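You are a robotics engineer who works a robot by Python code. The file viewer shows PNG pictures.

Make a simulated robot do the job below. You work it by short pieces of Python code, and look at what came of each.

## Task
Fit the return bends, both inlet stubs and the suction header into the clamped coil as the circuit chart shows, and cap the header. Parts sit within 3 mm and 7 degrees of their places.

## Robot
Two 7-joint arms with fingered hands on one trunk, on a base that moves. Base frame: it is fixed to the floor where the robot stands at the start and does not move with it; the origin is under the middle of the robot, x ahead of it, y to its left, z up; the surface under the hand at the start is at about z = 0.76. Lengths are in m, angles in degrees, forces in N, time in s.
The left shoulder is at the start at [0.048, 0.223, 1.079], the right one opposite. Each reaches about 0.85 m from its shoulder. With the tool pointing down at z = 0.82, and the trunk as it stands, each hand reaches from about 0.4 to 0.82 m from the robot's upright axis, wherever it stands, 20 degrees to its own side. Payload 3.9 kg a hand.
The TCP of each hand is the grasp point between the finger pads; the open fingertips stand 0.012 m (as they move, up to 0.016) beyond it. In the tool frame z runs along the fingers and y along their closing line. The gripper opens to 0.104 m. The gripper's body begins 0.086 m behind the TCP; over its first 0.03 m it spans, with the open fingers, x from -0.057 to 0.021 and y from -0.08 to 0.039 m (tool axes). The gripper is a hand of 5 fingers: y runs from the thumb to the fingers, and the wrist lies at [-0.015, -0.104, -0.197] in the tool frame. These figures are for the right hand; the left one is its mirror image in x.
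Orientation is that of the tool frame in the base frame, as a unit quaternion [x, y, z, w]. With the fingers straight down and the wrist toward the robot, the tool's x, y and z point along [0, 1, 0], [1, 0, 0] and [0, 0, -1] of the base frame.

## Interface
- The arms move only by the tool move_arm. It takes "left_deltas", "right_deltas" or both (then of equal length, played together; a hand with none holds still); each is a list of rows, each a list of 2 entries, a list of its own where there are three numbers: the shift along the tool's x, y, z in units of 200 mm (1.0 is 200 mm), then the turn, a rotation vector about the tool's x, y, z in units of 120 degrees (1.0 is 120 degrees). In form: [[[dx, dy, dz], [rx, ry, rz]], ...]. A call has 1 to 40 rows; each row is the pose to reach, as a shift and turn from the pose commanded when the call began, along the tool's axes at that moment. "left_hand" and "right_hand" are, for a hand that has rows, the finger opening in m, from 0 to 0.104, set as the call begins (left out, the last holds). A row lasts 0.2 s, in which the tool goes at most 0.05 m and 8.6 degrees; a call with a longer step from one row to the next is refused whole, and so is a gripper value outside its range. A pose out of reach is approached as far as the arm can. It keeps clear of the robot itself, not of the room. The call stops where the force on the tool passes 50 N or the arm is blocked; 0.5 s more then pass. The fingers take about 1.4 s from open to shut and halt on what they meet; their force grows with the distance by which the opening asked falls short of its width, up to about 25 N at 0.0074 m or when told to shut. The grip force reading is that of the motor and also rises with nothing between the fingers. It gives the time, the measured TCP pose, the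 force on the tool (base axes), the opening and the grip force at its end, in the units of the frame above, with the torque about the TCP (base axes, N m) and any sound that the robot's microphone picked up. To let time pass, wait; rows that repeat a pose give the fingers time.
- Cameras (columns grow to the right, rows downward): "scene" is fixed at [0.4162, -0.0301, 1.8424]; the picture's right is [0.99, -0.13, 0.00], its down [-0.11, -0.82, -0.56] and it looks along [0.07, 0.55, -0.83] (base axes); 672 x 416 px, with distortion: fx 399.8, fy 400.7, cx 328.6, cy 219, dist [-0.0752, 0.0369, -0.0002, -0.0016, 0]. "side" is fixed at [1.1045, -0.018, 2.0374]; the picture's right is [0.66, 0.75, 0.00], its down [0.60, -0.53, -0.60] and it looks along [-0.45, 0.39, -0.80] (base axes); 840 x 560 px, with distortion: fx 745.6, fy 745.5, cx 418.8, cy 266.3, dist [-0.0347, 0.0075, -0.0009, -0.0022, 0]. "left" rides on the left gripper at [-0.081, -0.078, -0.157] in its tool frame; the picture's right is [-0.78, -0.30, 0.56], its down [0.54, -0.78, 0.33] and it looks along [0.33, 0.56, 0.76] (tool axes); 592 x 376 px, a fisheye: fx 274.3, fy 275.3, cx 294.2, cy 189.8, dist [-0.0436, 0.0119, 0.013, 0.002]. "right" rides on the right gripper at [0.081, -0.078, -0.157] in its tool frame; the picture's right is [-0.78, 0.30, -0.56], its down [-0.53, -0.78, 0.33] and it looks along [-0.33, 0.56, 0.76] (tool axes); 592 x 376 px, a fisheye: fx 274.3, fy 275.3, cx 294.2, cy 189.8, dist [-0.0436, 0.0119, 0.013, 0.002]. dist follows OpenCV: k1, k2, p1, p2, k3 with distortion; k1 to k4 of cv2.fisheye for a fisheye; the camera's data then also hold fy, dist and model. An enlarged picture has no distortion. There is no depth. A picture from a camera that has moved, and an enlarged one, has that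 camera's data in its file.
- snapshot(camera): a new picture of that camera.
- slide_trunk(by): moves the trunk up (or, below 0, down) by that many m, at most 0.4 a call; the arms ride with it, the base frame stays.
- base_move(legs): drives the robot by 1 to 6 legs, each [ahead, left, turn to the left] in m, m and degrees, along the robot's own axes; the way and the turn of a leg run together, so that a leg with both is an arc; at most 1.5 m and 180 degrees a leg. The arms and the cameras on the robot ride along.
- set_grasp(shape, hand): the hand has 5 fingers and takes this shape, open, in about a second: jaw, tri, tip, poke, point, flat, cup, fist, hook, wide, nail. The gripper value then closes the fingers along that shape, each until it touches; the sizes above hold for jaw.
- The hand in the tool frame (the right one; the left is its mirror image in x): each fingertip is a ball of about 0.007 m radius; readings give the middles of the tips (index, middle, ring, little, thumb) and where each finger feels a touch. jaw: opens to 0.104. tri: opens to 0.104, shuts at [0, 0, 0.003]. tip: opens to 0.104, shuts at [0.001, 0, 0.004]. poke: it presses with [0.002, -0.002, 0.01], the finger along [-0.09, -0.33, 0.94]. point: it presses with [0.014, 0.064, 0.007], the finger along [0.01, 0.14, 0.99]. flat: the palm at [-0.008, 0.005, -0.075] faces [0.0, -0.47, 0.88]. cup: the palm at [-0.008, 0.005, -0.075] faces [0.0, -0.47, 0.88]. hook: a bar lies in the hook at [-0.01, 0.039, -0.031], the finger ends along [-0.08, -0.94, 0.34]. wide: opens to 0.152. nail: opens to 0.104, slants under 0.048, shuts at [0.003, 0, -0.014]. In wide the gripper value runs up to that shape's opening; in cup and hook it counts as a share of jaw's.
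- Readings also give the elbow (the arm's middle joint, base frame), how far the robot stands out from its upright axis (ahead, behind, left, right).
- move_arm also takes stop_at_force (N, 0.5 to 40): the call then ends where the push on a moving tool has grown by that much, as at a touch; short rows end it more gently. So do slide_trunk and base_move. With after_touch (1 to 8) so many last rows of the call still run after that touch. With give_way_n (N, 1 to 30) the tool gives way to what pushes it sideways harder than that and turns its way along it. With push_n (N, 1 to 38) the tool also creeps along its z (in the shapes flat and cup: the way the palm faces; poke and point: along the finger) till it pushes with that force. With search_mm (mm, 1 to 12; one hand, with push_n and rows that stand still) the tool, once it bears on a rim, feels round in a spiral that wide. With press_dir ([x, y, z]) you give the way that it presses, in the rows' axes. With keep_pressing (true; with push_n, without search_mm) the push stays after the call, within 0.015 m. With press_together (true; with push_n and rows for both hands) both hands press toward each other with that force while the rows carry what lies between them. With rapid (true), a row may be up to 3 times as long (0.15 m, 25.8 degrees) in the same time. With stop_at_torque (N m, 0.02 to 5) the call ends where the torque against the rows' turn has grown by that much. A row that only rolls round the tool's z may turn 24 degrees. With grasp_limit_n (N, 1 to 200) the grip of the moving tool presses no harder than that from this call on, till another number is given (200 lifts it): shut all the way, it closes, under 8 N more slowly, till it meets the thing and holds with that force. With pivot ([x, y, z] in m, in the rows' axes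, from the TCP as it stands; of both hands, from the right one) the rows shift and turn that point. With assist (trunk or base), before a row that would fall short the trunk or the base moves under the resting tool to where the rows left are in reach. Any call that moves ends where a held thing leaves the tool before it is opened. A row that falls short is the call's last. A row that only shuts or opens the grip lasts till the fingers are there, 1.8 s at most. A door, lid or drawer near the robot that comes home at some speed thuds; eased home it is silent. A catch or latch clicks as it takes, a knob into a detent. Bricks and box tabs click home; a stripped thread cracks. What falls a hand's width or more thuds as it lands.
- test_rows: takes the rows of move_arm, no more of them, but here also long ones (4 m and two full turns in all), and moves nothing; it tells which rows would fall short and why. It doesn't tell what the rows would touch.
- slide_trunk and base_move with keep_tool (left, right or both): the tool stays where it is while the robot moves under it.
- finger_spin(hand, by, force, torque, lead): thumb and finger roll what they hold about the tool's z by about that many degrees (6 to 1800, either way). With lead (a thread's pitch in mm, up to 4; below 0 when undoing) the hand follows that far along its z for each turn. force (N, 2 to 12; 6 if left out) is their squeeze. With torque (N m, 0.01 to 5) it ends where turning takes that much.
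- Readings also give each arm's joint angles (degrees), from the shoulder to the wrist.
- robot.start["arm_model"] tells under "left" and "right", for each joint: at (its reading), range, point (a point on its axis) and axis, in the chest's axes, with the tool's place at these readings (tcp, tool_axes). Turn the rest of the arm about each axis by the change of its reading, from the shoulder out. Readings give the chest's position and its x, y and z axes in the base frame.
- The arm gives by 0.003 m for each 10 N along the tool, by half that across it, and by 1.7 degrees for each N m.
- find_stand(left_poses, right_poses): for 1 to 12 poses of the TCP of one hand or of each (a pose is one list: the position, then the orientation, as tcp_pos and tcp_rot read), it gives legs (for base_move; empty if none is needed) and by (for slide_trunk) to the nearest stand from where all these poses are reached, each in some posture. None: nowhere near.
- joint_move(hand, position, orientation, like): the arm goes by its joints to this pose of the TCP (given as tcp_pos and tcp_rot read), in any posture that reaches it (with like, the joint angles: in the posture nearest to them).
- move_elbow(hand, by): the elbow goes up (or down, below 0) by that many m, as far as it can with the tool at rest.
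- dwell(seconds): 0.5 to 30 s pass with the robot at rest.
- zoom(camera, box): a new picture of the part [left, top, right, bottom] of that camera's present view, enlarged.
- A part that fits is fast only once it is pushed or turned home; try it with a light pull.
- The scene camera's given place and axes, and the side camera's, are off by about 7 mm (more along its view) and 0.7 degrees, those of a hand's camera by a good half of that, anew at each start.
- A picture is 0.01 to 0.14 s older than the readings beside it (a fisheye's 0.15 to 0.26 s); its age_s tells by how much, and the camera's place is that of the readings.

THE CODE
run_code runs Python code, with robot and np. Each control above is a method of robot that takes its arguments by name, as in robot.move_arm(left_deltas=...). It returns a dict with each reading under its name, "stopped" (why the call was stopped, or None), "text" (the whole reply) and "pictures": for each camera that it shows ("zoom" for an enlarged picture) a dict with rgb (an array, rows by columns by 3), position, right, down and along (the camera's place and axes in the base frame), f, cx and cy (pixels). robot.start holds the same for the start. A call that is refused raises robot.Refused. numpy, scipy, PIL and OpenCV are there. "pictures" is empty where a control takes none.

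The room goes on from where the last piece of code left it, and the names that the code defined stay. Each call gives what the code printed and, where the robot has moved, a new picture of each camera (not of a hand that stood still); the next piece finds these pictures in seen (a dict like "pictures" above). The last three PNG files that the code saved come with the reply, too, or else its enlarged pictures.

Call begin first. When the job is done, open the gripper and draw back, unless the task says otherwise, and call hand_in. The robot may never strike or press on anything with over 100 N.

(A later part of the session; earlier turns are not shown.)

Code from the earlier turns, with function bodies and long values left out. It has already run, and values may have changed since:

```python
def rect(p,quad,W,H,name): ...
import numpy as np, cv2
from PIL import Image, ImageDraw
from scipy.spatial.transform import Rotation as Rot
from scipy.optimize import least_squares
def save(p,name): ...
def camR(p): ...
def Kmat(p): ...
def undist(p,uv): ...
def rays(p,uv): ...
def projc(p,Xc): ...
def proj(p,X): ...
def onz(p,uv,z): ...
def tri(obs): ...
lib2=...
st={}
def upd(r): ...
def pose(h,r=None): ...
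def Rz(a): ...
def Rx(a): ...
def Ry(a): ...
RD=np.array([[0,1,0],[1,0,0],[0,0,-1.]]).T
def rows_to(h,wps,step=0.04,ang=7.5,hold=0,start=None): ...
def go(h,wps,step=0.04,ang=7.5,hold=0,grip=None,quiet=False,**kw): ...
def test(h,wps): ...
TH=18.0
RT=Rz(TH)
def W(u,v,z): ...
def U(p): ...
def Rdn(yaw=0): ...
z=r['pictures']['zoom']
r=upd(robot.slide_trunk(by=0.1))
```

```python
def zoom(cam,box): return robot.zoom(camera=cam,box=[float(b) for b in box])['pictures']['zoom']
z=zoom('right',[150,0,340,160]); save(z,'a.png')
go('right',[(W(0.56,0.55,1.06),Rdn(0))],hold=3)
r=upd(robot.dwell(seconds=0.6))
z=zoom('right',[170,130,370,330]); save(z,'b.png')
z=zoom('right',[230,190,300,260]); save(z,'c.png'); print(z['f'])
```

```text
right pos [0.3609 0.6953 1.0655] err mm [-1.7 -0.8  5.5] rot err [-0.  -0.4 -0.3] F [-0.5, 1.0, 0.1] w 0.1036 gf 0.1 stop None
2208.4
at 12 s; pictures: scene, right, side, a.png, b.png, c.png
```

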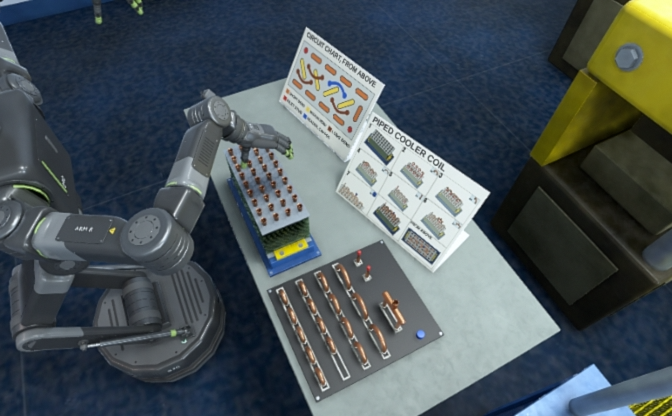

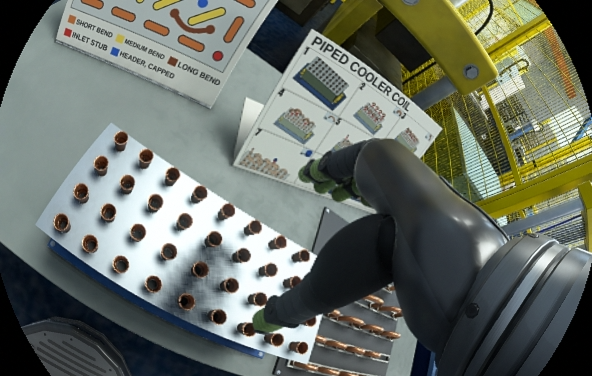

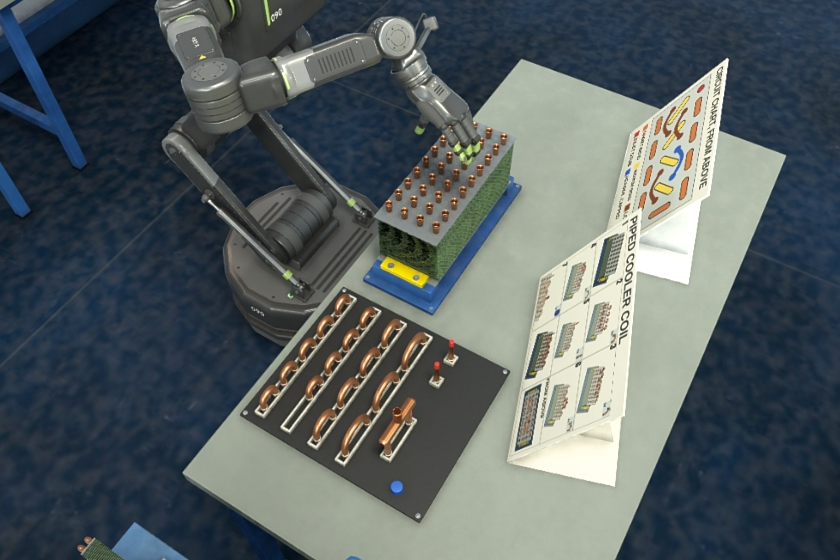

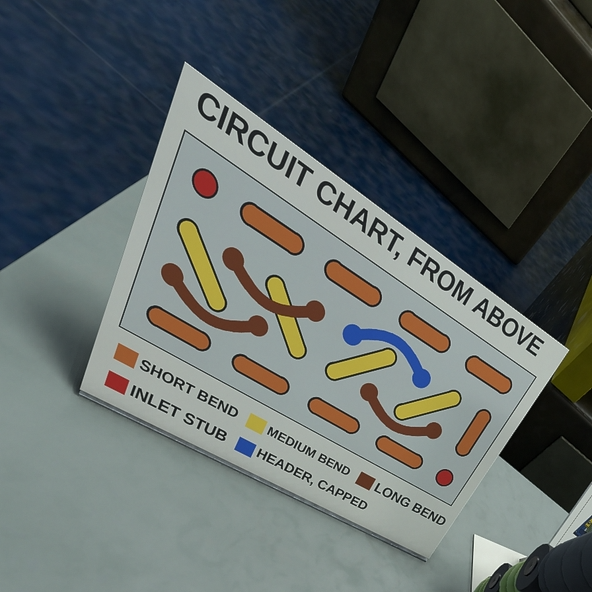

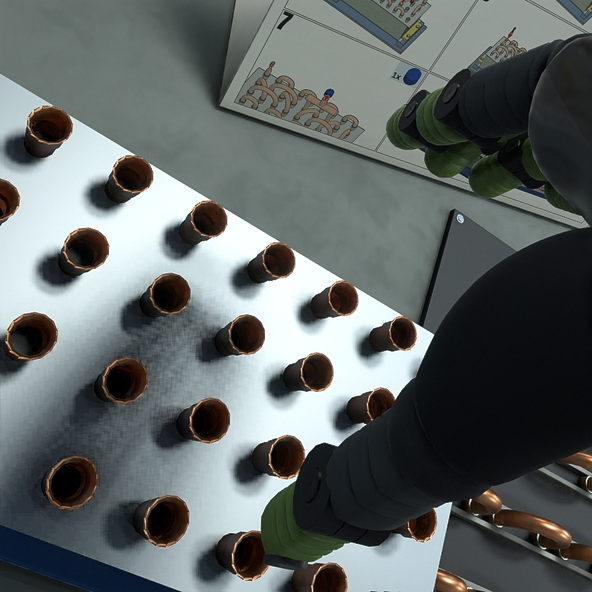

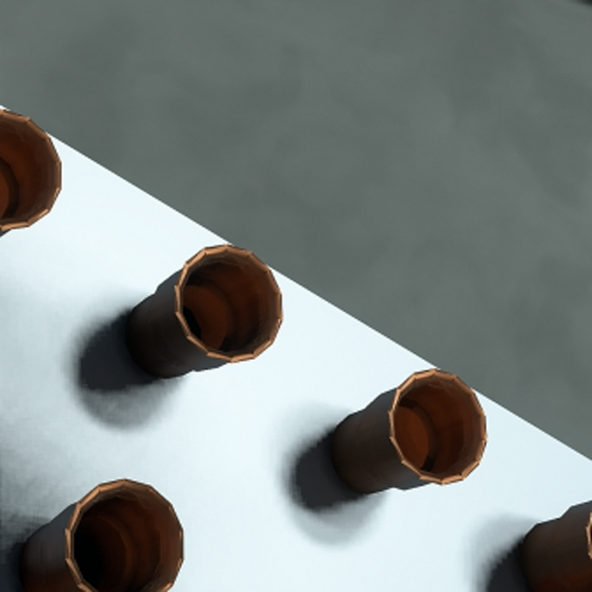

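```python
print(U(pose('right')[0]), st['right_joint angles'])
def view(cam='right',boxes=None,dw=0.6):
    if dw: upd(robot.dwell(seconds=dw))
    h=cam if cam in('left','right') else 'right'
    p,R=pose(h)
    return dict(p=p,R=R,cam=cam,z=[zoom(cam,b) for b in boxes],st=dict(st))
BX=[[170,130,330,290],[60,130,220,290],[150,215,310,375]]
views=[view(boxes=BX)]
tg=[(W(0.56,0.62,1.0),Rdn(0)),(W(0.55,0.50,1.0),Rdn(0)),(W(0.56,0.55,1.01),Rdn(-45)),(W(0.52,0.58,1.01),Rdn(-80)),(W(0.55,0.58,1.01),Rdn(40)),(W(0.60,0.55,1.02),Rdn(0)@Rx(15)),(W(0.52,0.58,1.02),Rdn(0)@Rx(-15)),(W(0.55,0.55,1.03),Rdn(0)@Ry(15)),(W(0.55,0.62,1.03),Rdn(0)@Ry(-15)),(W(0.52,0.56,1.12),Rdn(0))]
for t in tg:
    s=test('right',[t])
    if not s.startswith('every'): print('skip',U(t[0]),s[:200]); continue
    go('right',[t],hold=3)
    views.append(view(boxes=BX))
    print('   after dwell',np.round((pose('right')[0]-t[0])*1000,1),st['right_joint angles'],st['chest position'])
```

```text
[0.5582 0.55   1.0658] [104.8, 39.7, -93.5, 98.5, -112.0, 74.5, -117.7]
right pos [0.3414 0.762  0.9984] err mm [ 0.4 -0.7 -1.6] rot err [-0.1  0.3  0.4] F [-0.5, 0.3, 0.0] w 0.1036 gf 0.1 stop None
   after dwell [ 0.6 -0.6 -1.3] [98.2, 29.9, -96.3, 96.3, -119.6, 72.3, -108.0] [-0.235, 0.6666, 1.1851]
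right pos [0.3663 0.6436 1.0017] err mm [-2.3 -1.9  1.7] rot err [-0.2 -0.  -0. ] F [-0.4, -0.3, 0.7] w 0.1036 gf 0.0 stop None
   after dwell [-2.2 -2.2  1.9] [99.2, 48.4, -97.5, 103.6, -117.8, 67.0, -117.9] [-0.2343, 0.6672, 1.1864]
right pos [0.3665 0.6984 1.0081] err mm [ 3.9  2.3 -1.9] rot err [-0.2  0.   0.1] F [0.1, -0.1, 0.7] w 0.1036 gf 0.0 stop None
   after dwell [ 3.9  2.1 -1.9] [99.1, 26.0, -96.8, 89.2, -118.7, 97.6, -74.2] [-0.2343, 0.6672, 1.1869]
right pos [0.3128 0.7115 1.011 ] err mm [-2.5 -0.8  1. ] rot err [-0.   0.1 -0.1] F [-0.4, 0.9, 0.5] w 0.1036 gf 0.0 stop None
   after dwell [-2.6 -0.6  1. ] [107.2, 13.8, -108.2, 81.5, -95.0, 108.1, -38.1] [-0.2351, 0.6681, 1.1861]
right pos [0.3441 0.7216 1.0075] err mm [ 0.2  0.  -2.5] rot err [ 0.2 -0.2 -0.2] F [0.6, -0.6, -0.1] w 0.1036 gf 0.1 stop None
   after dwell [ 0.2  0.1 -2.5] [107.0, 41.0, -107.1, 94.2, -88.1, 45.8, -165.2] [-0.234, 0.6678, 1.1808]
right pos [0.4015 0.7092 1.0208] err mm [0.8 0.7 0.8] rot err [-0.2 -0.1  0. ] F [1.3, -0.2, 0.6] w 0.1036 gf 0.0 stop None
   after dwell [0.9 0.8 0.9] [108.7, 26.1, -111.2, 71.2, -86.6, 66.4, -135.3] [-0.2365, 0.6674, 1.1908]
right pos [0.3165 0.7121 1.0191] err mm [ 1.2 -0.2 -0.9] rot err [0.2 0.2 0. ] F [0.1, -0.1, -0.1] w 0.1036 gf 0.0 stop None
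   after dwell [ 1.2 -0.1 -0.8] [113.7, 37.9, -117.8, 118.3, -137.0, 65.5, -82.7] [-0.237, 0.6671, 1.1908]
right pos [0.3517 0.693  1.0308] err mm [-1.4 -0.   0.8] rot err [-0.  -0.2 -0.2] F [-1.4, -0.2, -0.1] w 0.1036 gf 0.1 stop None
   after dwell [-1.6 -0.1  1.1] [114.7, 45.1, -116.4, 103.0, -105.3, 46.7, -108.0] [-0.2363, 0.6662, 1.1922]
right pos [0.3329 0.7582 1.0288] err mm [ 1.4 -1.4 -1.2] rot err [ 0.  -0.1 -0.2] F [0.1, 0.0, -0.2] w 0.1036 gf 0.1 stop None
   after dwell [ 1.3 -1.3 -1.4] [118.6, 16.6, -120.3, 93.8, -106.1, 69.7, -104.3] [-0.2358, 0.6682, 1.191]
right pos [0.3223 0.6974 1.1205] err mm [0.8 4.1 0.5] rot err [0.1 0.1 0.4] F [0.1, 0.3, 0.0] w 0.1036 gf 0.0 stop None
   after dwell [0.7 4.  0.4] [127.0, 37.3, -113.2, 103.7, -97.1, 66.5, -112.4] [-0.2359, 0.6675, 1.191]
at 38 s; pictures: scene, right, side, 103_zoom.png, 104_zoom.png, 105_zoom.png
```

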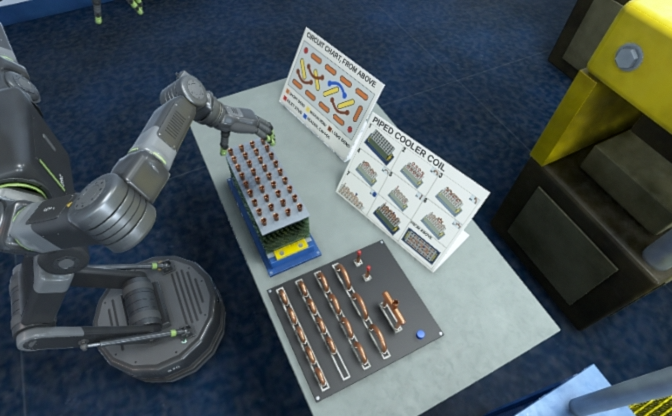

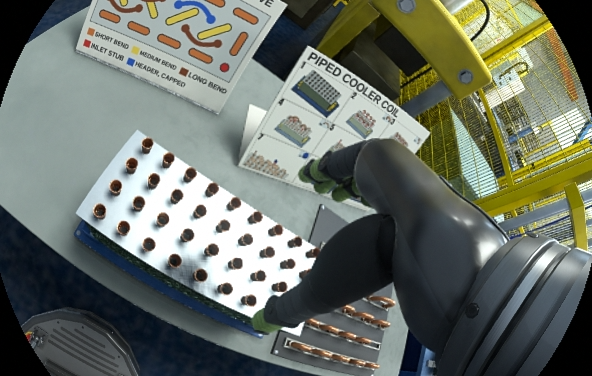

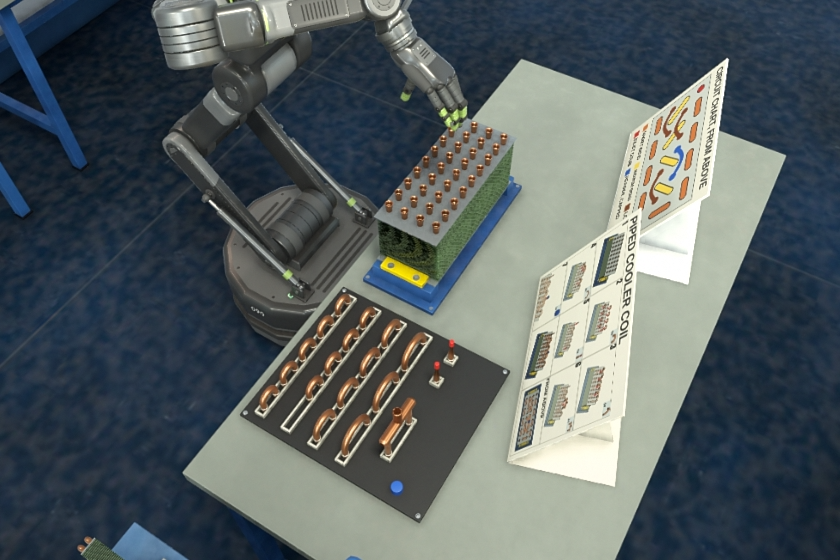

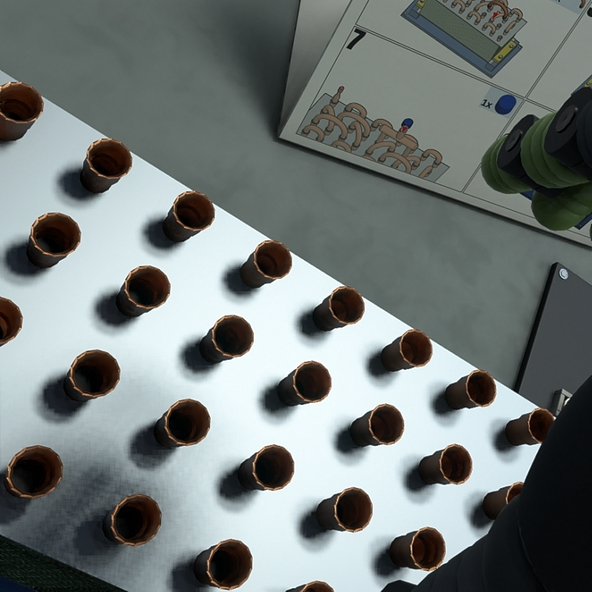

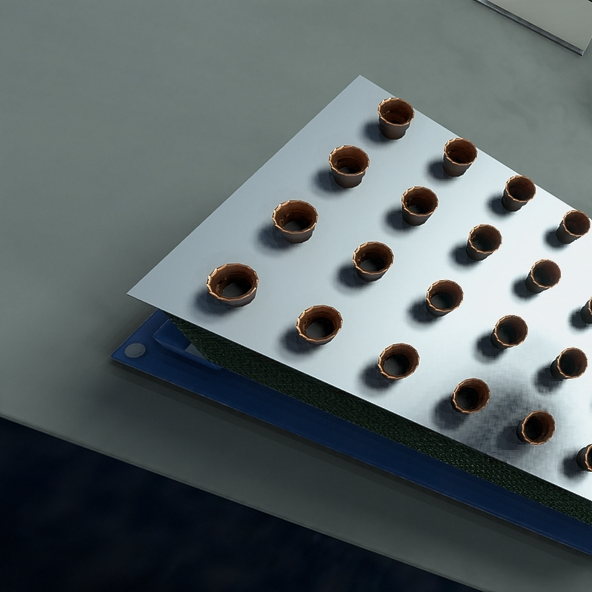

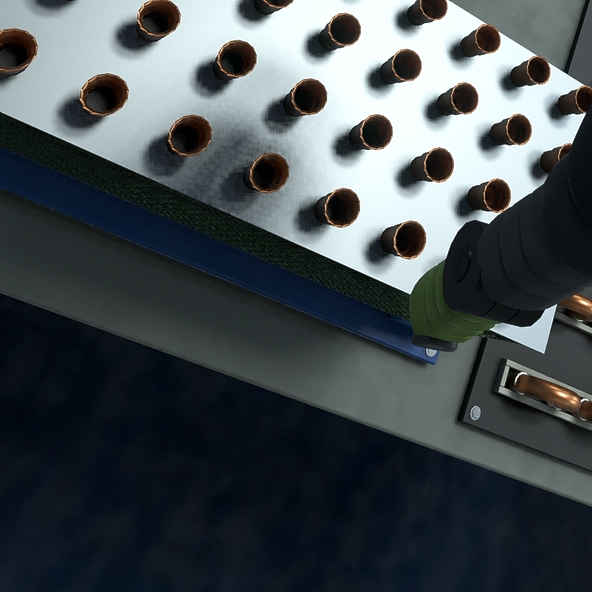

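```python
import pickle
pickle.dump(views,open('views.pkl','wb'))
def ortho(p,c,half,res=0.0002,Rp=None):
    Rp=RT if Rp is None else Rp
    n=int(2*half/res)+1; g=(np.arange(n)-(n-1)/2)*res
    A,B=np.meshgrid(g,g)  # A: image right = -v ; B: image down = -u
    X=np.asarray(c)+(-B.reshape(-1,1))*Rp[:,0]+(-A.reshape(-1,1))*Rp[:,1]
    Xc=(X-p['position'])@camR(p)
    uv=np.c_[p['f']*Xc[:,0]/Xc[:,2]+p['cx'],p['f']*Xc[:,1]/Xc[:,2]+p['cy']].astype(np.float32).reshape(n,n,2)
    return cv2.remap(p['rgb'],uv[...,0],uv[...,1],cv2.INTER_LINEAR), X.reshape(n,n,3)
ims=[]
for v in views[:10]+views[10:]:
    acc=None
    for z in v['z']:
        im,_=ortho(z,W(0.545,0.61,0.925),0.17,0.001)
        acc=im if acc is None else np.where(acc.sum(2,keepdims=True)>0,acc,im)
    acc=acc.copy(); acc[170,:]=(0,255,0); acc[:,170]=(0,255,0)
    ims.append(acc[80:260])
ims.append(ims[0]*0)
save(np.vstack([np.hstack(ims[i:i+3]) for i in range(0,12,3)]),'a.png')
```

```text
at 38 s; pictures: a.png
```

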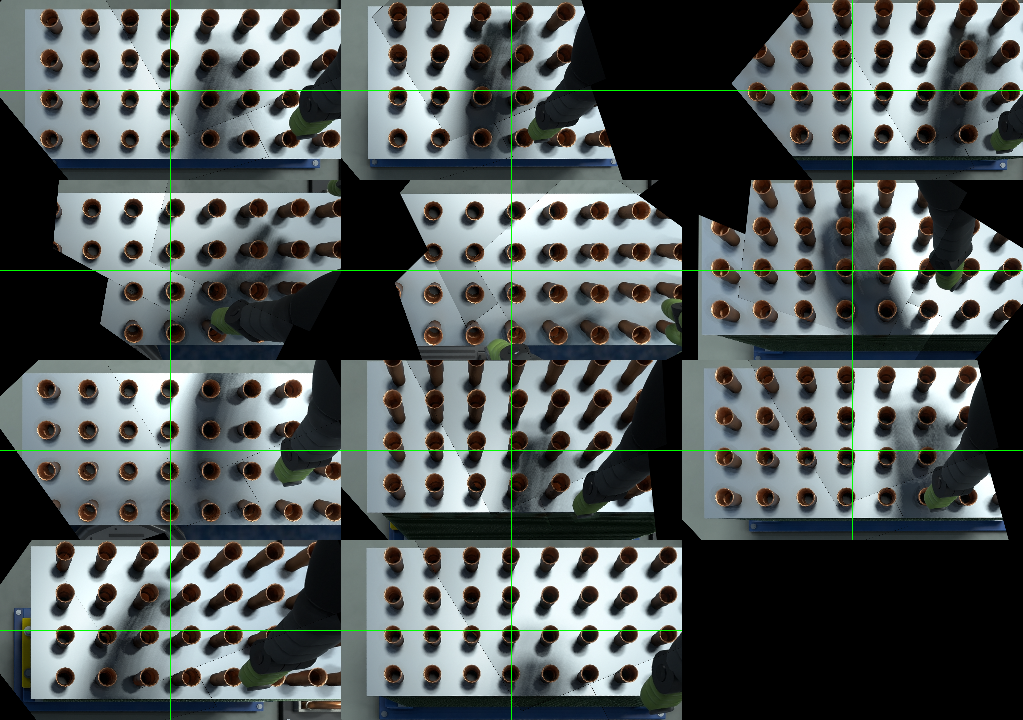

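```python
def mosaic(v,c,half,res):
    acc=None
    for z in v['z']:
        im,_=ortho(z,c,half,res)
        acc=im if acc is None else np.where(acc.sum(2,keepdims=True)>0,acc,im)
    return acc
def copper(im):
    f=im.astype(np.float32); return np.clip(f[...,0]-f[...,2],0,None)
for z0 in np.arange(0.94,0.985,0.005):
    A=[copper(mosaic(v,W(0.545,0.61,z0),0.15,0.001)) for v in views]
    s=np.sum(A,0); print(round(z0,3),(s**2).sum()/sum((a**2).sum() for a in A))
```

```text
0.94 3.3459718
0.945 3.9008892
0.95 4.555429
0.955 5.3695397
0.96 6.1611624
0.965 5.642209
0.97 4.6537566
0.975 3.8722818
0.98 3.0994387
0.985 2.5187733
at 38 s; pictures: none, as the robot has not moved
```

```python
ims=[]
for v in views:
    acc=mosaic(v,W(0.545,0.61,0.9605),0.17,0.001).copy(); acc[170,:]=(0,255,0); acc[:,170]=(0,255,0)
    ims.append(acc[80:260])
ims.append(ims[0]*0)
save(np.vstack([np.hstack(ims[i:i+3]) for i in range(0,12,3)]),'a.png')
save(mosaic(views[1],W(0.545,0.63,0.9605),0.05,0.0001),'b.png')
```

```text
at 38 s; pictures: a.png, b.png
```

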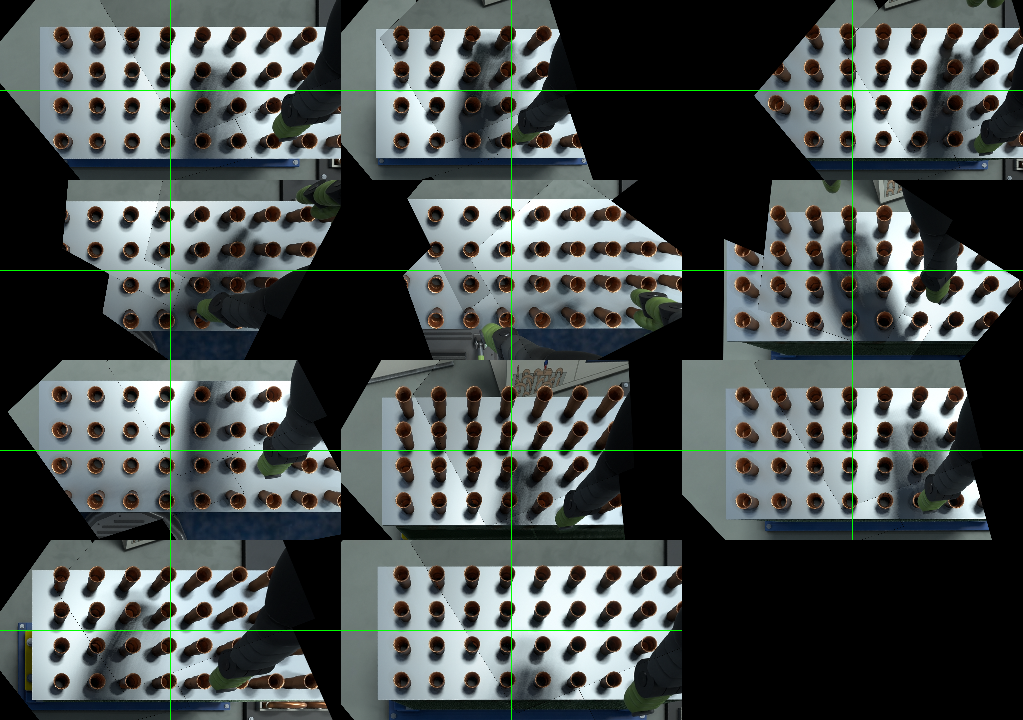

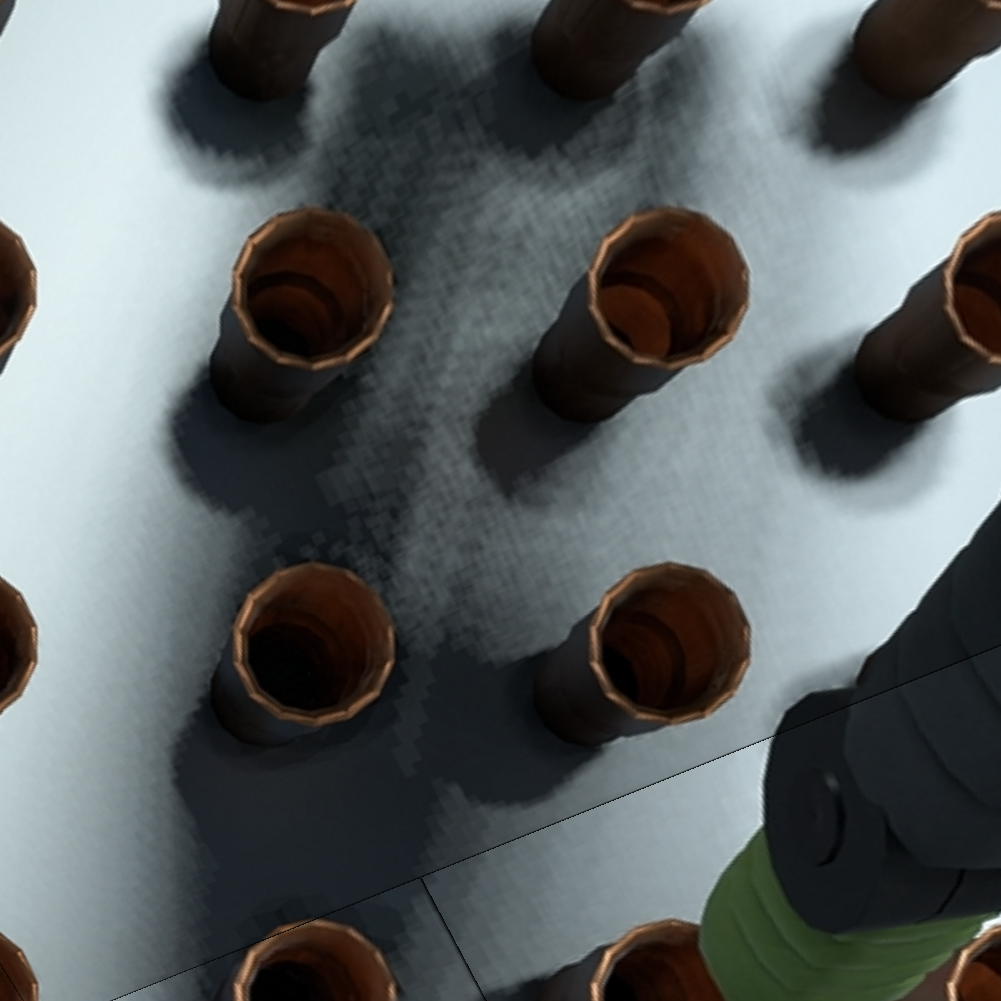

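```python
def ringk(res,r0=0.0076):
    n=int(0.0095/res); g=np.arange(-n,n+1)*res; rr=np.hypot(*np.meshgrid(g,g))
    G=lambda r,s: np.exp(-0.5*((rr-r)/s)**2)
    a=G(r0,0.0003);b=G(r0-0.0011,0.0003);c=G(r0+0.0011,0.0003)
    return (a/a.sum()-0.5*b/b.sum()-0.5*c/c.sum()).astype(np.float32),n
def findrim(z,c,search=0.005,res=0.0001):
    uv=proj(z,c)[0]; H,Wd=z['rgb'].shape[:2]
    m=0.0095*z['f']/np.linalg.norm(c-z['position'])*1.1
    if not(m<uv[0]<Wd-m and m<uv[1]<H-m): return None
    im,X=ortho(z,c,0.0096+search,res)
    f=im.astype(np.float32); g=np.clip(f[...,0]-f[...,2],0,None); g=np.sqrt(g+4)
    k,n=ringk(res); resp=cv2.matchTemplate(g,k,cv2.TM_CCORR)
    i,j=np.unravel_index(resp.argmax(),resp.shape)
    if i in(0,resp.shape[0]-1) or j in(0,resp.shape[1]-1): return None
    P=X[i+n,j+n]
    # coverage
    a=np.linspace(0,2*np.pi,48,endpoint=False)
    vals=g[(i+n+0.0076/res*np.sin(a)).round().astype(int),(j+n+0.0076/res*np.cos(a)).round().astype(int)]
    return proj(z,P)[0],resp[i,j],(vals>4).mean(),P
G0=np.array([0.601,0.719,0.9605,0,0.0356,0.0356])
def grid(G,c,r):
    return W(G[0],G[1],G[2])+Rz(TH+G[3])@np.array([-r*G[4],-c*G[5],0])
obs=[]
for vi,v in enumerate(views):
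    for z in v['z']:
        for c in range(9):
            for r_ in range(4):
                o=findrim(z,grid(G0,c,r_))
                if o is not None and o[1]>1.0 and o[2]>0.9: obs.append((vi,z,c,r_,o[0],o[1]))
print(len(obs),np.bincount([o[0] for o in obs]))
def he(z,v):
    return v['R'].T@(z['position']-v['p']), v['R'].T@camR(z)
HE=[he(v['z'][0],v) for v in views]
print([h[0] for h in HE][:4])
tN=np.mean([h[0] for h in HE],0); RN=Rot.from_matrix([h[1] for h in HE]).mean().as_matrix()
print(tN,RN,[np.round(np.degrees(Rot.from_matrix(h[1]@RN.T).magnitude()),3) for h in HE])
```

```text
385 [46 26 31 28 34 29 37 35 34 34 51]
[array([ 0.0802, -0.079 , -0.1572]), array([ 0.0823, -0.08  , -0.1573]), array([ 0.0824, -0.078 , -0.1575]), array([ 0.0812, -0.0792, -0.1568])]
[ 0.0817 -0.0791 -0.1571] [[-0.7756 -0.5355 -0.3342]
 [ 0.2966 -0.7765  0.5559]
 [-0.5572  0.3321  0.7611]] [np.float64(0.107), np.float64(0.1), np.float64(0.154), np.float64(0.181), np.float64(0.194), np.float64(0.08), np.float64(0.126), np.float64(0.312), np.float64(0.059), np.float64(0.218), np.float64(0.21)]
at 38 s; pictures: none, as the robot has not moved
```

```python
def pinproj(z,Xc): return np.c_[z['f']*Xc[:,0]/Xc[:,2]+z['cx'],z['f']*Xc[:,1]/Xc[:,2]+z['cy']]
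def res_fn(x,mode,pervw=False):
    G=x[:6]; dt=x[6:9]; dR=Rot.from_rotvec(x[9:12]).as_matrix(); fs=x[12]
    out=[]
    for vi,z,c,r_,uv,s in obs:
        v=views[vi]
        if mode=='cam': pc,Rc=z['position'],z['_R']
        else: pc,Rc=v['p']+v['R']@tN,v['R']@RN
        pc=pc+Rc@dt; Rc=Rc@dR
        X=grid(G,c,r_); Xc=(X-pc)@Rc
        e=(np.array([z['cx'],z['cy']])+z['f']*(1+fs)*Xc[:2]/Xc[2]-uv)*Xc[2]/z['f']*1000
        out.append(e)
    return np.array(out).ravel()
for v in views:
    for z in v['z']: z['_R']=camR(z)
for mode in('cam','tcp'):
    s=least_squares(res_fn,np.r_[G0,np.zeros(7)],args=(mode,),loss='soft_l1',f_scale=0.5,x_scale=[.001]*3+[.1]+[.0001]*2+[.001]*7)
    e=res_fn(s.x,mode).reshape(-1,2)
    print(mode,np.round(s.x,5),'rms',np.sqrt((e**2).mean()))
    vi=np.array([o[0] for o in obs])
    for i in range(len(views)): print('  ',i,e[vi==i].mean(0),e[vi==i].std(0))
```

```text
cam [ 0.6004  0.719   0.9609  0.5484  0.035   0.035  -0.0014  0.0003  0.0034  0.0046  0.0005 -0.0064 -0.0026] rms 0.5744597575858721
   0 [-0.4194 -0.815 ] [0.1162 0.1437]
   1 [0.7536 0.8617] [0.0567 0.0621]
   2 [-0.1704  0.9936] [0.1536 0.1596]
   3 [-0.1975  0.3092] [0.1801 0.1441]
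   4 [ 0.3912 -0.2106] [0.0685 0.0407]
   5 [0.5179 0.6053] [0.1042 0.1352]
   6 [ 0.1865 -0.1243] [0.1889 0.2229]
   7 [-0.8331 -0.5078] [0.2421 0.3635]
   8 [-0.3558 -0.518 ] [0.1256 0.0989]
   9 [-0.093  -0.5864] [0.1573 0.211 ]
   10 [0.3179 0.8354] [0.0884 0.0869]
tcp [ 0.6037  0.7189  0.9639 -0.2923  0.0352  0.0352  0.0003 -0.0038  0.0009 -0.0065  0.0048  0.0033 -0.0035] rms 0.6072715409173289
   0 [ 1.0798 -0.4245] [0.1742 0.2899]
   1 [-0.1442  0.7807] [0.084  0.0862]
   2 [-0.5846  0.5461] [0.1142 0.0774]
   3 [-0.2379  1.2299] [0.1467 0.1434]
   4 [ 0.0889 -0.6345] [0.0698 0.1994]
   5 [ 1.058  -0.1178] [0.0894 0.1273]
   6 [ 0.0104 -0.1387] [0.1485 0.1534]
   7 [ 0.051  -0.4298] [0.1487 0.1204]
   8 [ 0.1708 -0.8291] [0.1122 0.144 ]
   9 [-0.478   0.1099] [0.1383 0.1978]
   10 [-0.2991  0.7685] [0.1613 0.2625]
at 38 s; pictures: none, as the robot has not moved
```

```python
PITCH=0.035
def gl(c,r,pitch=None): 
    pitch=pitch or PITCH
    return np.array([-r*pitch,-c*pitch,0.])
G1=np.array([0.6015,0.719,0.962,0.1,PITCH,PITCH])
def pnp(ob,pc,Rc,G,fs=0):
    X=np.array([grid(G,o[2],o[3]) for o in ob]); n=np.array([[(o[4][0]-o[1]['cx'])/o[1]['f'],(o[4][1]-o[1]['cy'])/o[1]['f']] for o in ob])/(1+fs)
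    def f(x):
        R=Rc@Rot.from_rotvec(x[3:]).as_matrix(); Xc=(X-pc-x[:3])@R
        return ((Xc[:,:2]/Xc[:,2:]-n)*Xc[:,2:]*1000).ravel()
    s=least_squares(f,np.zeros(6),loss='soft_l1',f_scale=0.15,x_scale=0.001)
    return pc+s.x[:3],Rc@Rot.from_rotvec(s.x[3:]).as_matrix(),np.sqrt((f(s.x)**2).mean())
for fs in(-0.01,-0.005,0,0.005,0.01):
    print(fs,np.mean([pnp([o for o in obs if o[0]==i],v['z'][0]['position'],camR(v['z'][0]),G1,fs)[2] for i,v in enumerate(views)]))
PN=[pnp([o for o in obs if o[0]==i],v['z'][0]['position'],camR(v['z'][0]),G1) for i,v in enumerate(views)]
def fitHE(mode,scale=False):
    def f(x,full=False):
        Rg=Rot.from_rotvec(x[3:6]).as_matrix(); c0=grid(G1,4,1.5); out=[]
        for v,(pc,Rc,_) in zip(views,PN):
            pc=c0+x[:3]+Rg@(pc-c0)*(1+x[12]*scale); Rc=Rg@Rc
            Rt=Rc@(RN@Rot.from_rotvec(x[9:12]).as_matrix()).T; pt=pc-Rt@(tN+x[6:9])
            if mode=='tcp': p,R=v['p'],v['R']
            else:
                R=camR(v['z'][0])@RN.T; p=v['z'][0]['position']-R@tN
            out.append(np.r_[(pt-p)*1000,np.degrees(Rot.from_matrix(Rt@R.T).as_rotvec())*(1 if full else 5)])
        return np.array(out) if full else np.array(out).ravel()
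    s=least_squares(f,np.zeros(13),x_scale=0.001)
    print(mode,'coil shift',s.x[:3]*1000,'rot',np.degrees(s.x[3:6]),'cam dt',s.x[6:9]*1000,'dr',np.degrees(s.x[9:12]),'scale',s.x[12]); e=f(s.x,True); print(np.round(e,2)); print(e.std(0))
    return s.x
xa=fitHE('tcp',True); xb=fitHE('cam',True)
```

```text
-0.01 0.08127163120293272
-0.005 0.051755232035882774
0 0.03830194930435911
0.005 0.053728488827336
0.01 0.08317095428166359
tcp coil shift [ 0.9689 -0.2572  1.5581] rot [-0.0096 -0.1741 -0.2023] cam dt [0.5523 1.6123 0.3007] dr [0.0826 0.2873 0.1888] scale 0.001975661682663878
[[ 0.89 -0.41  0.4   0.02  0.07  0.16]
 [-0.6  -0.44 -0.04 -0.06 -0.07 -0.03]
 [-0.11  0.39 -0.71  0.04  0.12 -0.04]
 [-0.85  0.26  0.05 -0.04  0.06  0.03]
 [ 0.7  -0.76 -0.15 -0.05 -0.03  0.09]
 [ 0.83  0.13  0.61 -0.05  0.03  0.02]
 [ 0.01  0.2   0.13  0.09 -0.11 -0.01]
 [ 0.35  0.32 -0.34 -0.01 -0.21 -0.04]
 [ 0.59  0.28  0.03  0.08  0.05 -0.04]
 [-0.51  0.37  0.11 -0.    0.09  0.03]
 [-1.29 -0.35 -0.09 -0.08  0.06 -0.22]]
[0.7037 0.3885 0.333  0.0541 0.0957 0.0911]
cam coil shift [ 0.0585 -0.3246 -0.8293] rot [ 0.0238 -0.0903 -0.1135] cam dt [0.2797 1.0669 2.8039] dr [0.0933 0.1889 0.1244] scale 0.0006895170492005907
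[[ 0.19  0.75  0.22  0.    0.06  0.06]
 [ 0.5  -0.8  -0.03 -0.08 -0.16 -0.02]
 [-0.81 -0.64 -1.03 -0.06  0.09  0.05]
 [-0.36  0.17  0.45 -0.09 -0.07  0.01]
 [-0.   -0.14  0.28  0.06  0.   -0.03]
 [ 0.37 -0.45  0.49 -0.03 -0.02 -0.01]
 [ 0.12 -0.3  -0.54 -0.02 -0.04  0.05]
 [-0.65  0.98  0.75  0.14  0.09  0.  ]
 [ 0.2   0.54  0.26  0.11  0.12 -0.01]
 [ 0.86  0.42 -0.66  0.01 -0.13  0.  ]
 [-0.42 -0.52 -0.18 -0.06  0.05 -0.01]]
[0.4858 0.5766 0.5223 0.0727 0.0872 0.0307]
at 38 s; pictures: none, as the robot has not moved
```

```python
xm=(xa+xb)/2
tC=tN+xm[6:9]; RC=RN@Rot.from_rotvec(xm[9:12]).as_matrix()
c0=grid(G1,4,1.5)+xm[:3]; RG=Rz(TH+0.1+np.degrees(xm[5]))
def cup(c,r): return c0+RG@np.array([-(r-1.5)*PITCH,-(c-4)*PITCH,0])
print(tC,U(c0),U(cup(0,0)),U(cup(8,3)))
def fixcam(z,v):
    # best estimate of the camera pose: mean of the two noisy sources, with the fitted mount
    R1=camR(z)@RN.T; p1=z['position']-R1@tN
    R=Rot.from_matrix([R1,v['R']]).mean().as_matrix(); p=(p1+v['p'])/2
    q=dict(z); Rc=R@RC; q['position']=p+R@tC; q['right'],q['down'],q['along']=Rc.T; q['tp']=p; q['tR']=R
    return q
def base_uv():
    x,y,h=st['robot x, y, heading']; return U([x,y,0])[:2],h
def base_to(u,v,**kw):
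    (bu,bv),h=base_uv(); d=Rz(TH-h)@np.array([u-bu,v-bv,0])
    if np.hypot(d[0],d[1])<0.012: return
    r=upd(robot.base_move(legs=[[float(d[0]),float(d[1]),float(TH-h) if abs(TH-h)>0.8 else 0.0]],**kw))
    print('base',base_uv(),r['stopped'])
base_to(0,0.38)
print(U(pose('right')[0]))
tv=[]
for t in [(W(0.56,0.14,0.97),Rdn(0)),(W(0.62,0.10,0.95),Rdn(0))]:
    print(test('right',[t])[:200])
    go('right',[t],hold=3); tv.append(view(boxes=BX))
```

```text
[ 0.0821 -0.0778 -0.1555] [0.5496 0.5785 0.9624] [0.6023 0.7184 0.9624] [0.497  0.4385 0.9624]
base (array([0.0007, 0.3847]), 17.7) None
[0.5202 0.2465 1.1188]
every row is in reach
right fingertips at the last pose, as now bent (base frame): [[0.543, 0.329, 0.969], [0.55, 0.313, 0.968], [0.555, 0.297, 0.972], [0.558, 0.282, 0.991], [0.434, 0.287, 0.97]]
right pos [0.4926 0.3061 0.9733] err mm [ 3.3 -0.1  3.3] rot err [-0.3  0.   0.1] F [0.0, 0.1, -0.6] w 0.1036 gf 0.1 stop None
every row is in reach
right fingertips at the last pose, as now bent (base frame): [[0.61, 0.31, 0.946], [0.616, 0.294, 0.945], [0.621, 0.278, 0.949], [0.624, 0.263, 0.968], [0.5, 0.268, 0.947]]
right pos [0.5563 0.2855 0.9495] err mm [-2.5 -1.2 -0.5] rot err [0.2 0.  0.1] F [0.0, 0.1, 0.2] w 0.1036 gf 0.2 stop None
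at 46 s; pictures: scene, right, left, side, 117_zoom.png, 118_zoom.png, 119_zoom.png
```

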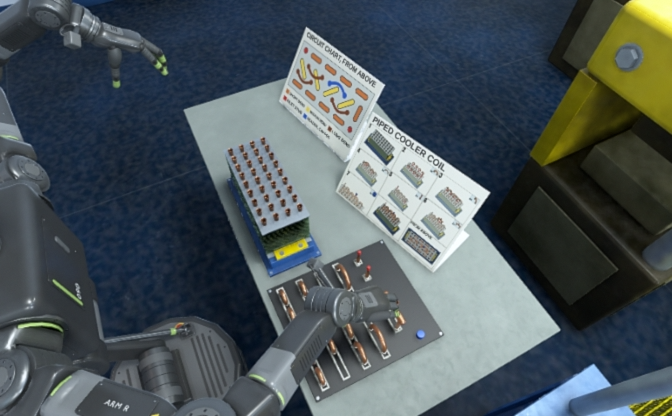

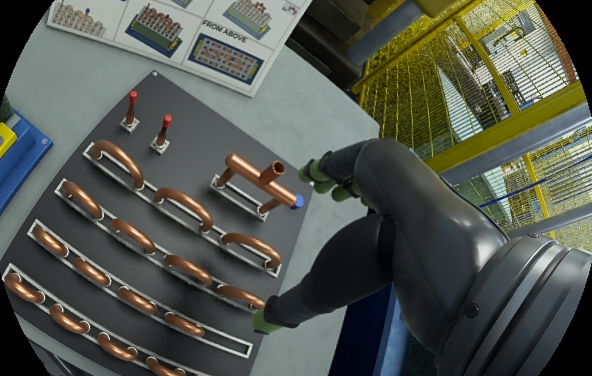

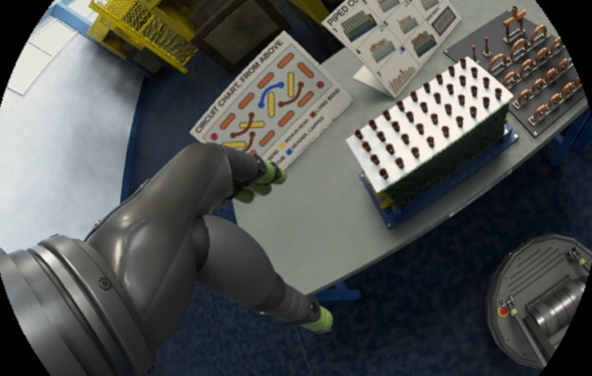

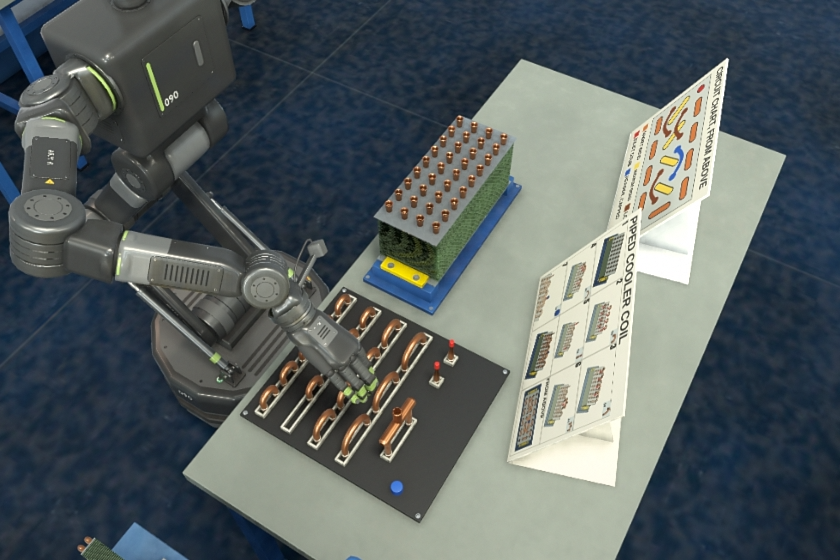

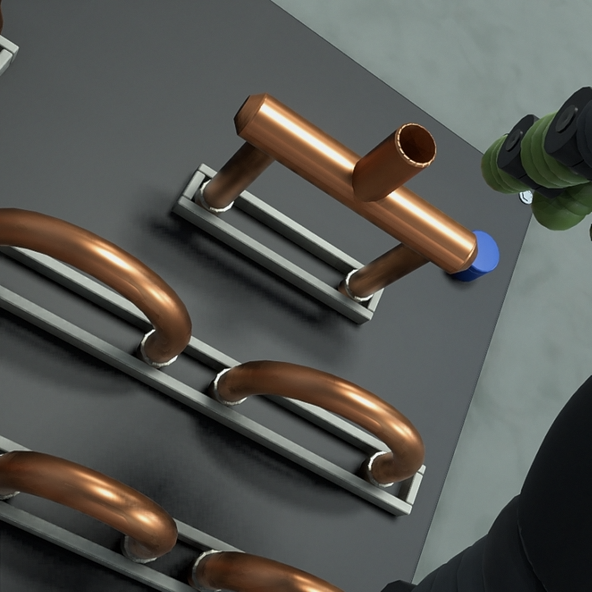

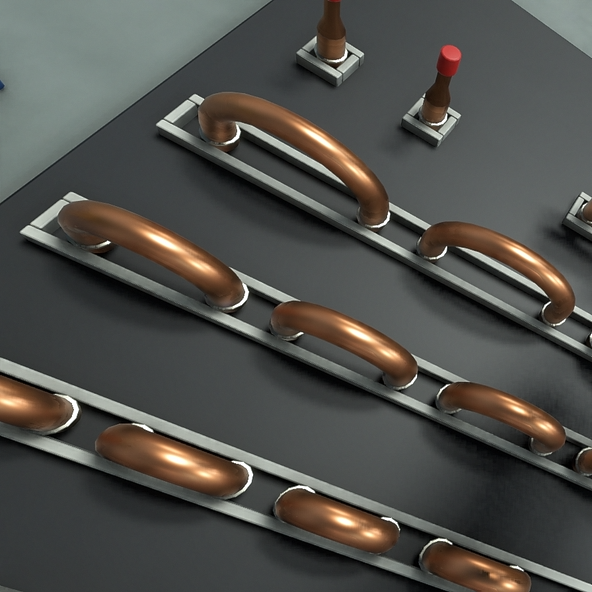

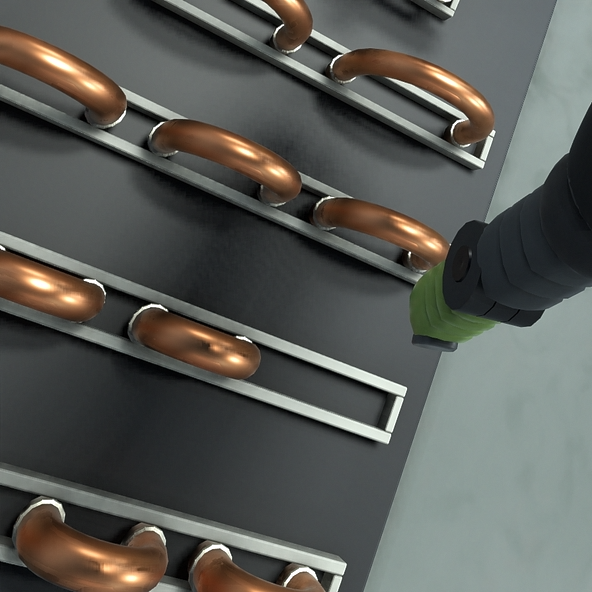

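```python
for t in [(W(0.50,0.12,0.93),Rdn(0)),(W(0.50,0.17,0.93),Rdn(0)@Rx(-35))]:
    print(U(t[1][:,2]),test('right',[t])[:200])
for t in [(W(0.50,0.12,0.93),Rdn(0))]:
    go('right',[t],hold=3); tv.append(view(boxes=BX))
```

```text
[ 0.  0. -1.] every row is in reach
right fingertips at the last pose, as now bent (base frame): [[0.491, 0.293, 0.926], [0.498, 0.277, 0.925], [0.503, 0.261, 0.929], [0.506, 0.246, 0.948], [0.382, 0.251, 0.928]]
[ 0.5736 -0.     -0.8192] right hand would fall short: row 2 (row 2: joint 5 at its end (1 is at the shoulder); short by 0.052 m and 13.0 degrees; another posture of the arm reaches the last pose; with assist the robot looks f
right pos [0.4385 0.2682 0.9289] err mm [ 0.1 -0.4 -1.1] rot err [-0.3  0.1 -0. ] F [-0.1, 0.4, 0.2] w 0.1036 gf 0.0 stop None
at 48 s; pictures: scene, right, side, 125_zoom.png, 126_zoom.png, 127_zoom.png
```

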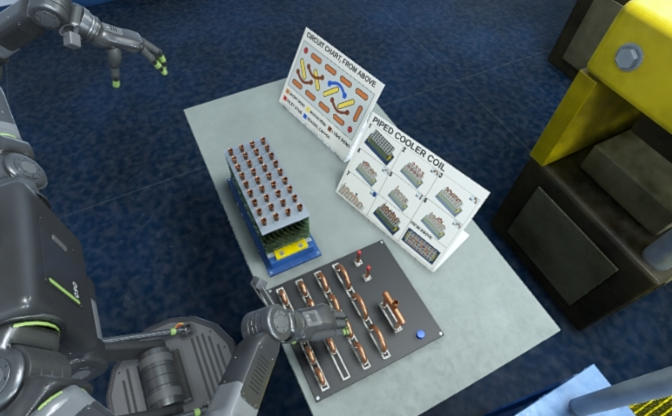

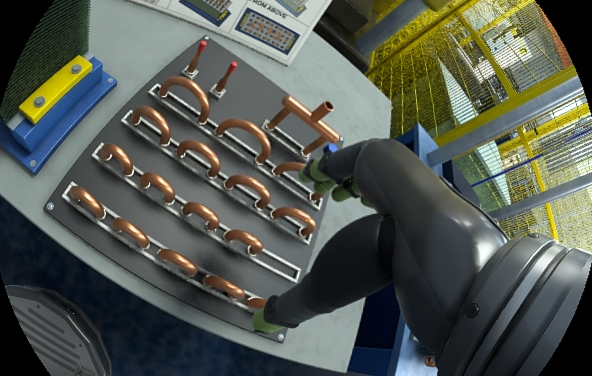

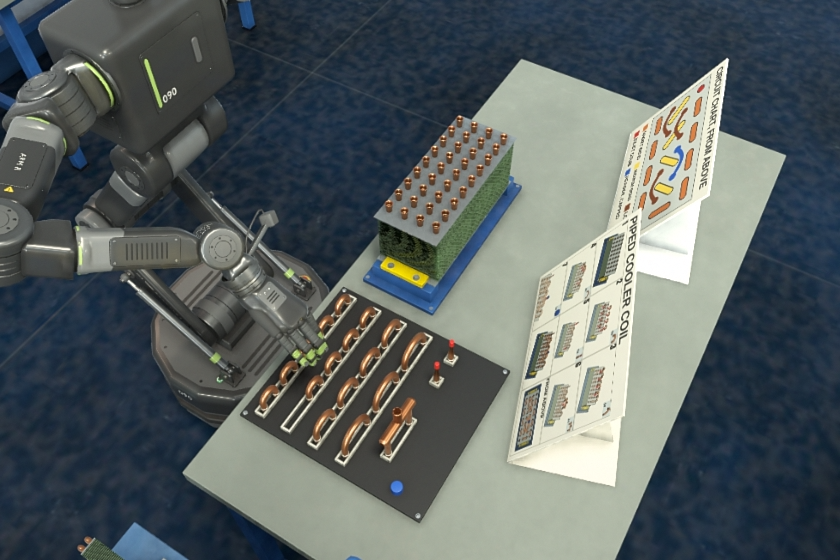

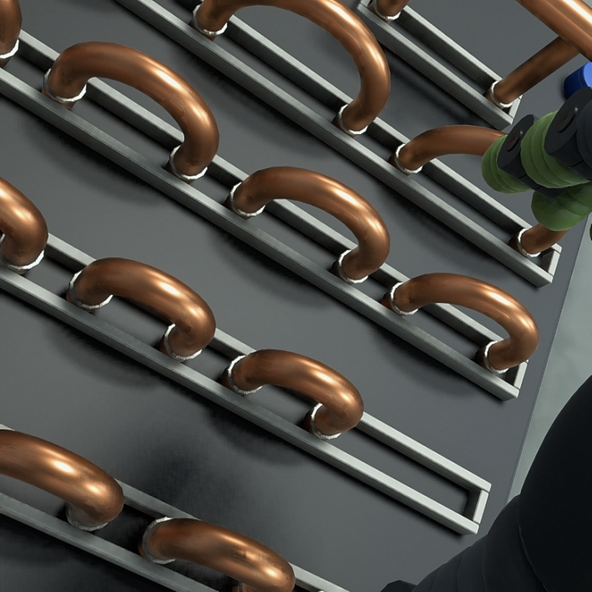

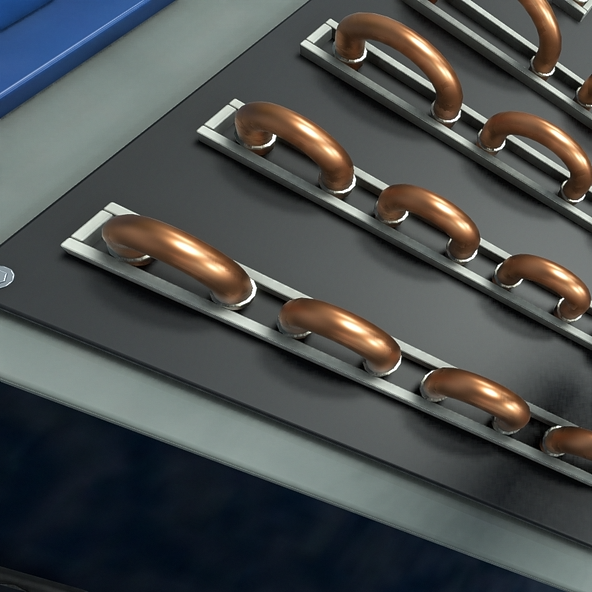

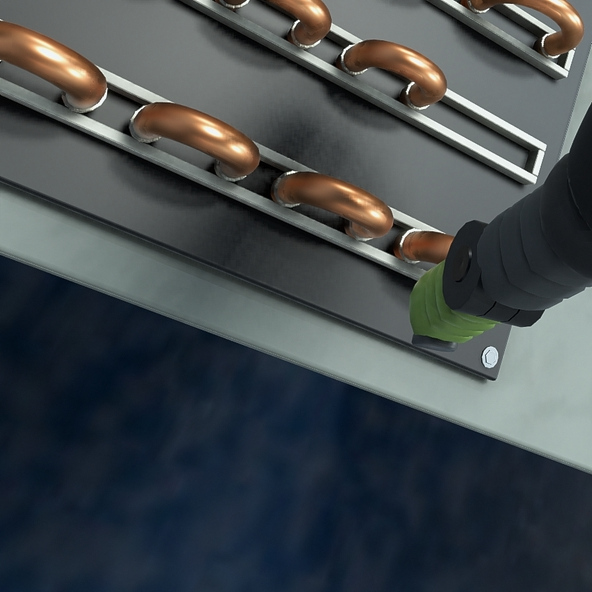

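```python
for v in tv: v['q']=[fixcam(z,v) for z in v['z']]
for a,b in [((406,388),(490,484)),((390,437),(478,528))]:
    X,e=tri([(tv[1]['q'][2],a),(tv[2]['q'][0],b)]); print(U(X),e)
X,e=tri([(tv[1]['q'][0],(411,508)),(tv[2]['q'][0],(553,277))]); print(U(X),e)
def mosq(v,c,half,res):
    acc=None
    for z in v['q']:
        im,_=ortho(z,c,half,res)
        acc=im if acc is None else np.where(acc.sum(2,keepdims=True)>0,acc,im)
    return acc
def gridlines(im,c,half,res):
    im=Image.fromarray(im); d=ImageDraw.Draw(im); cu=U(c)
    for u in np.arange(0,1.2,0.05):
        y=(half-(u-cu[0]))/res; d.line([(0,y),(im.size[0],y)],fill=(0,255,0)); d.text((2,y),'%.2f'%u,fill=(255,255,0))
    for v in np.arange(-0.2,1,0.05):
        x=(half-(v-cu[1]))/res; d.line([(x,0),(x,im.size[1])],fill=(0,255,0)); d.text((x+2,2),'%.2f'%v,fill=(255,255,0))
    return np.array(im)
c=W(0.62,0.17,0.771)
save(gridlines(mosq(tv[0],c,0.2,0.0004),c,0.2,0.0004),'a.png')
save(gridlines(mosq(tv[2],c,0.2,0.0004),c,0.2,0.0004),'b.png')
```

```text
[0.5424 0.0165 0.7805] [0.0006129198248968958, 0.0006129198248969197]
[0.5245 0.016  0.7803] [0.0006823444312933461, 0.0006823444312933448]
[0.6433 0.0169 0.7825] [0.0006196776003184568, 0.0006196776003184251]
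at 48 s; pictures: a.png, b.png
```

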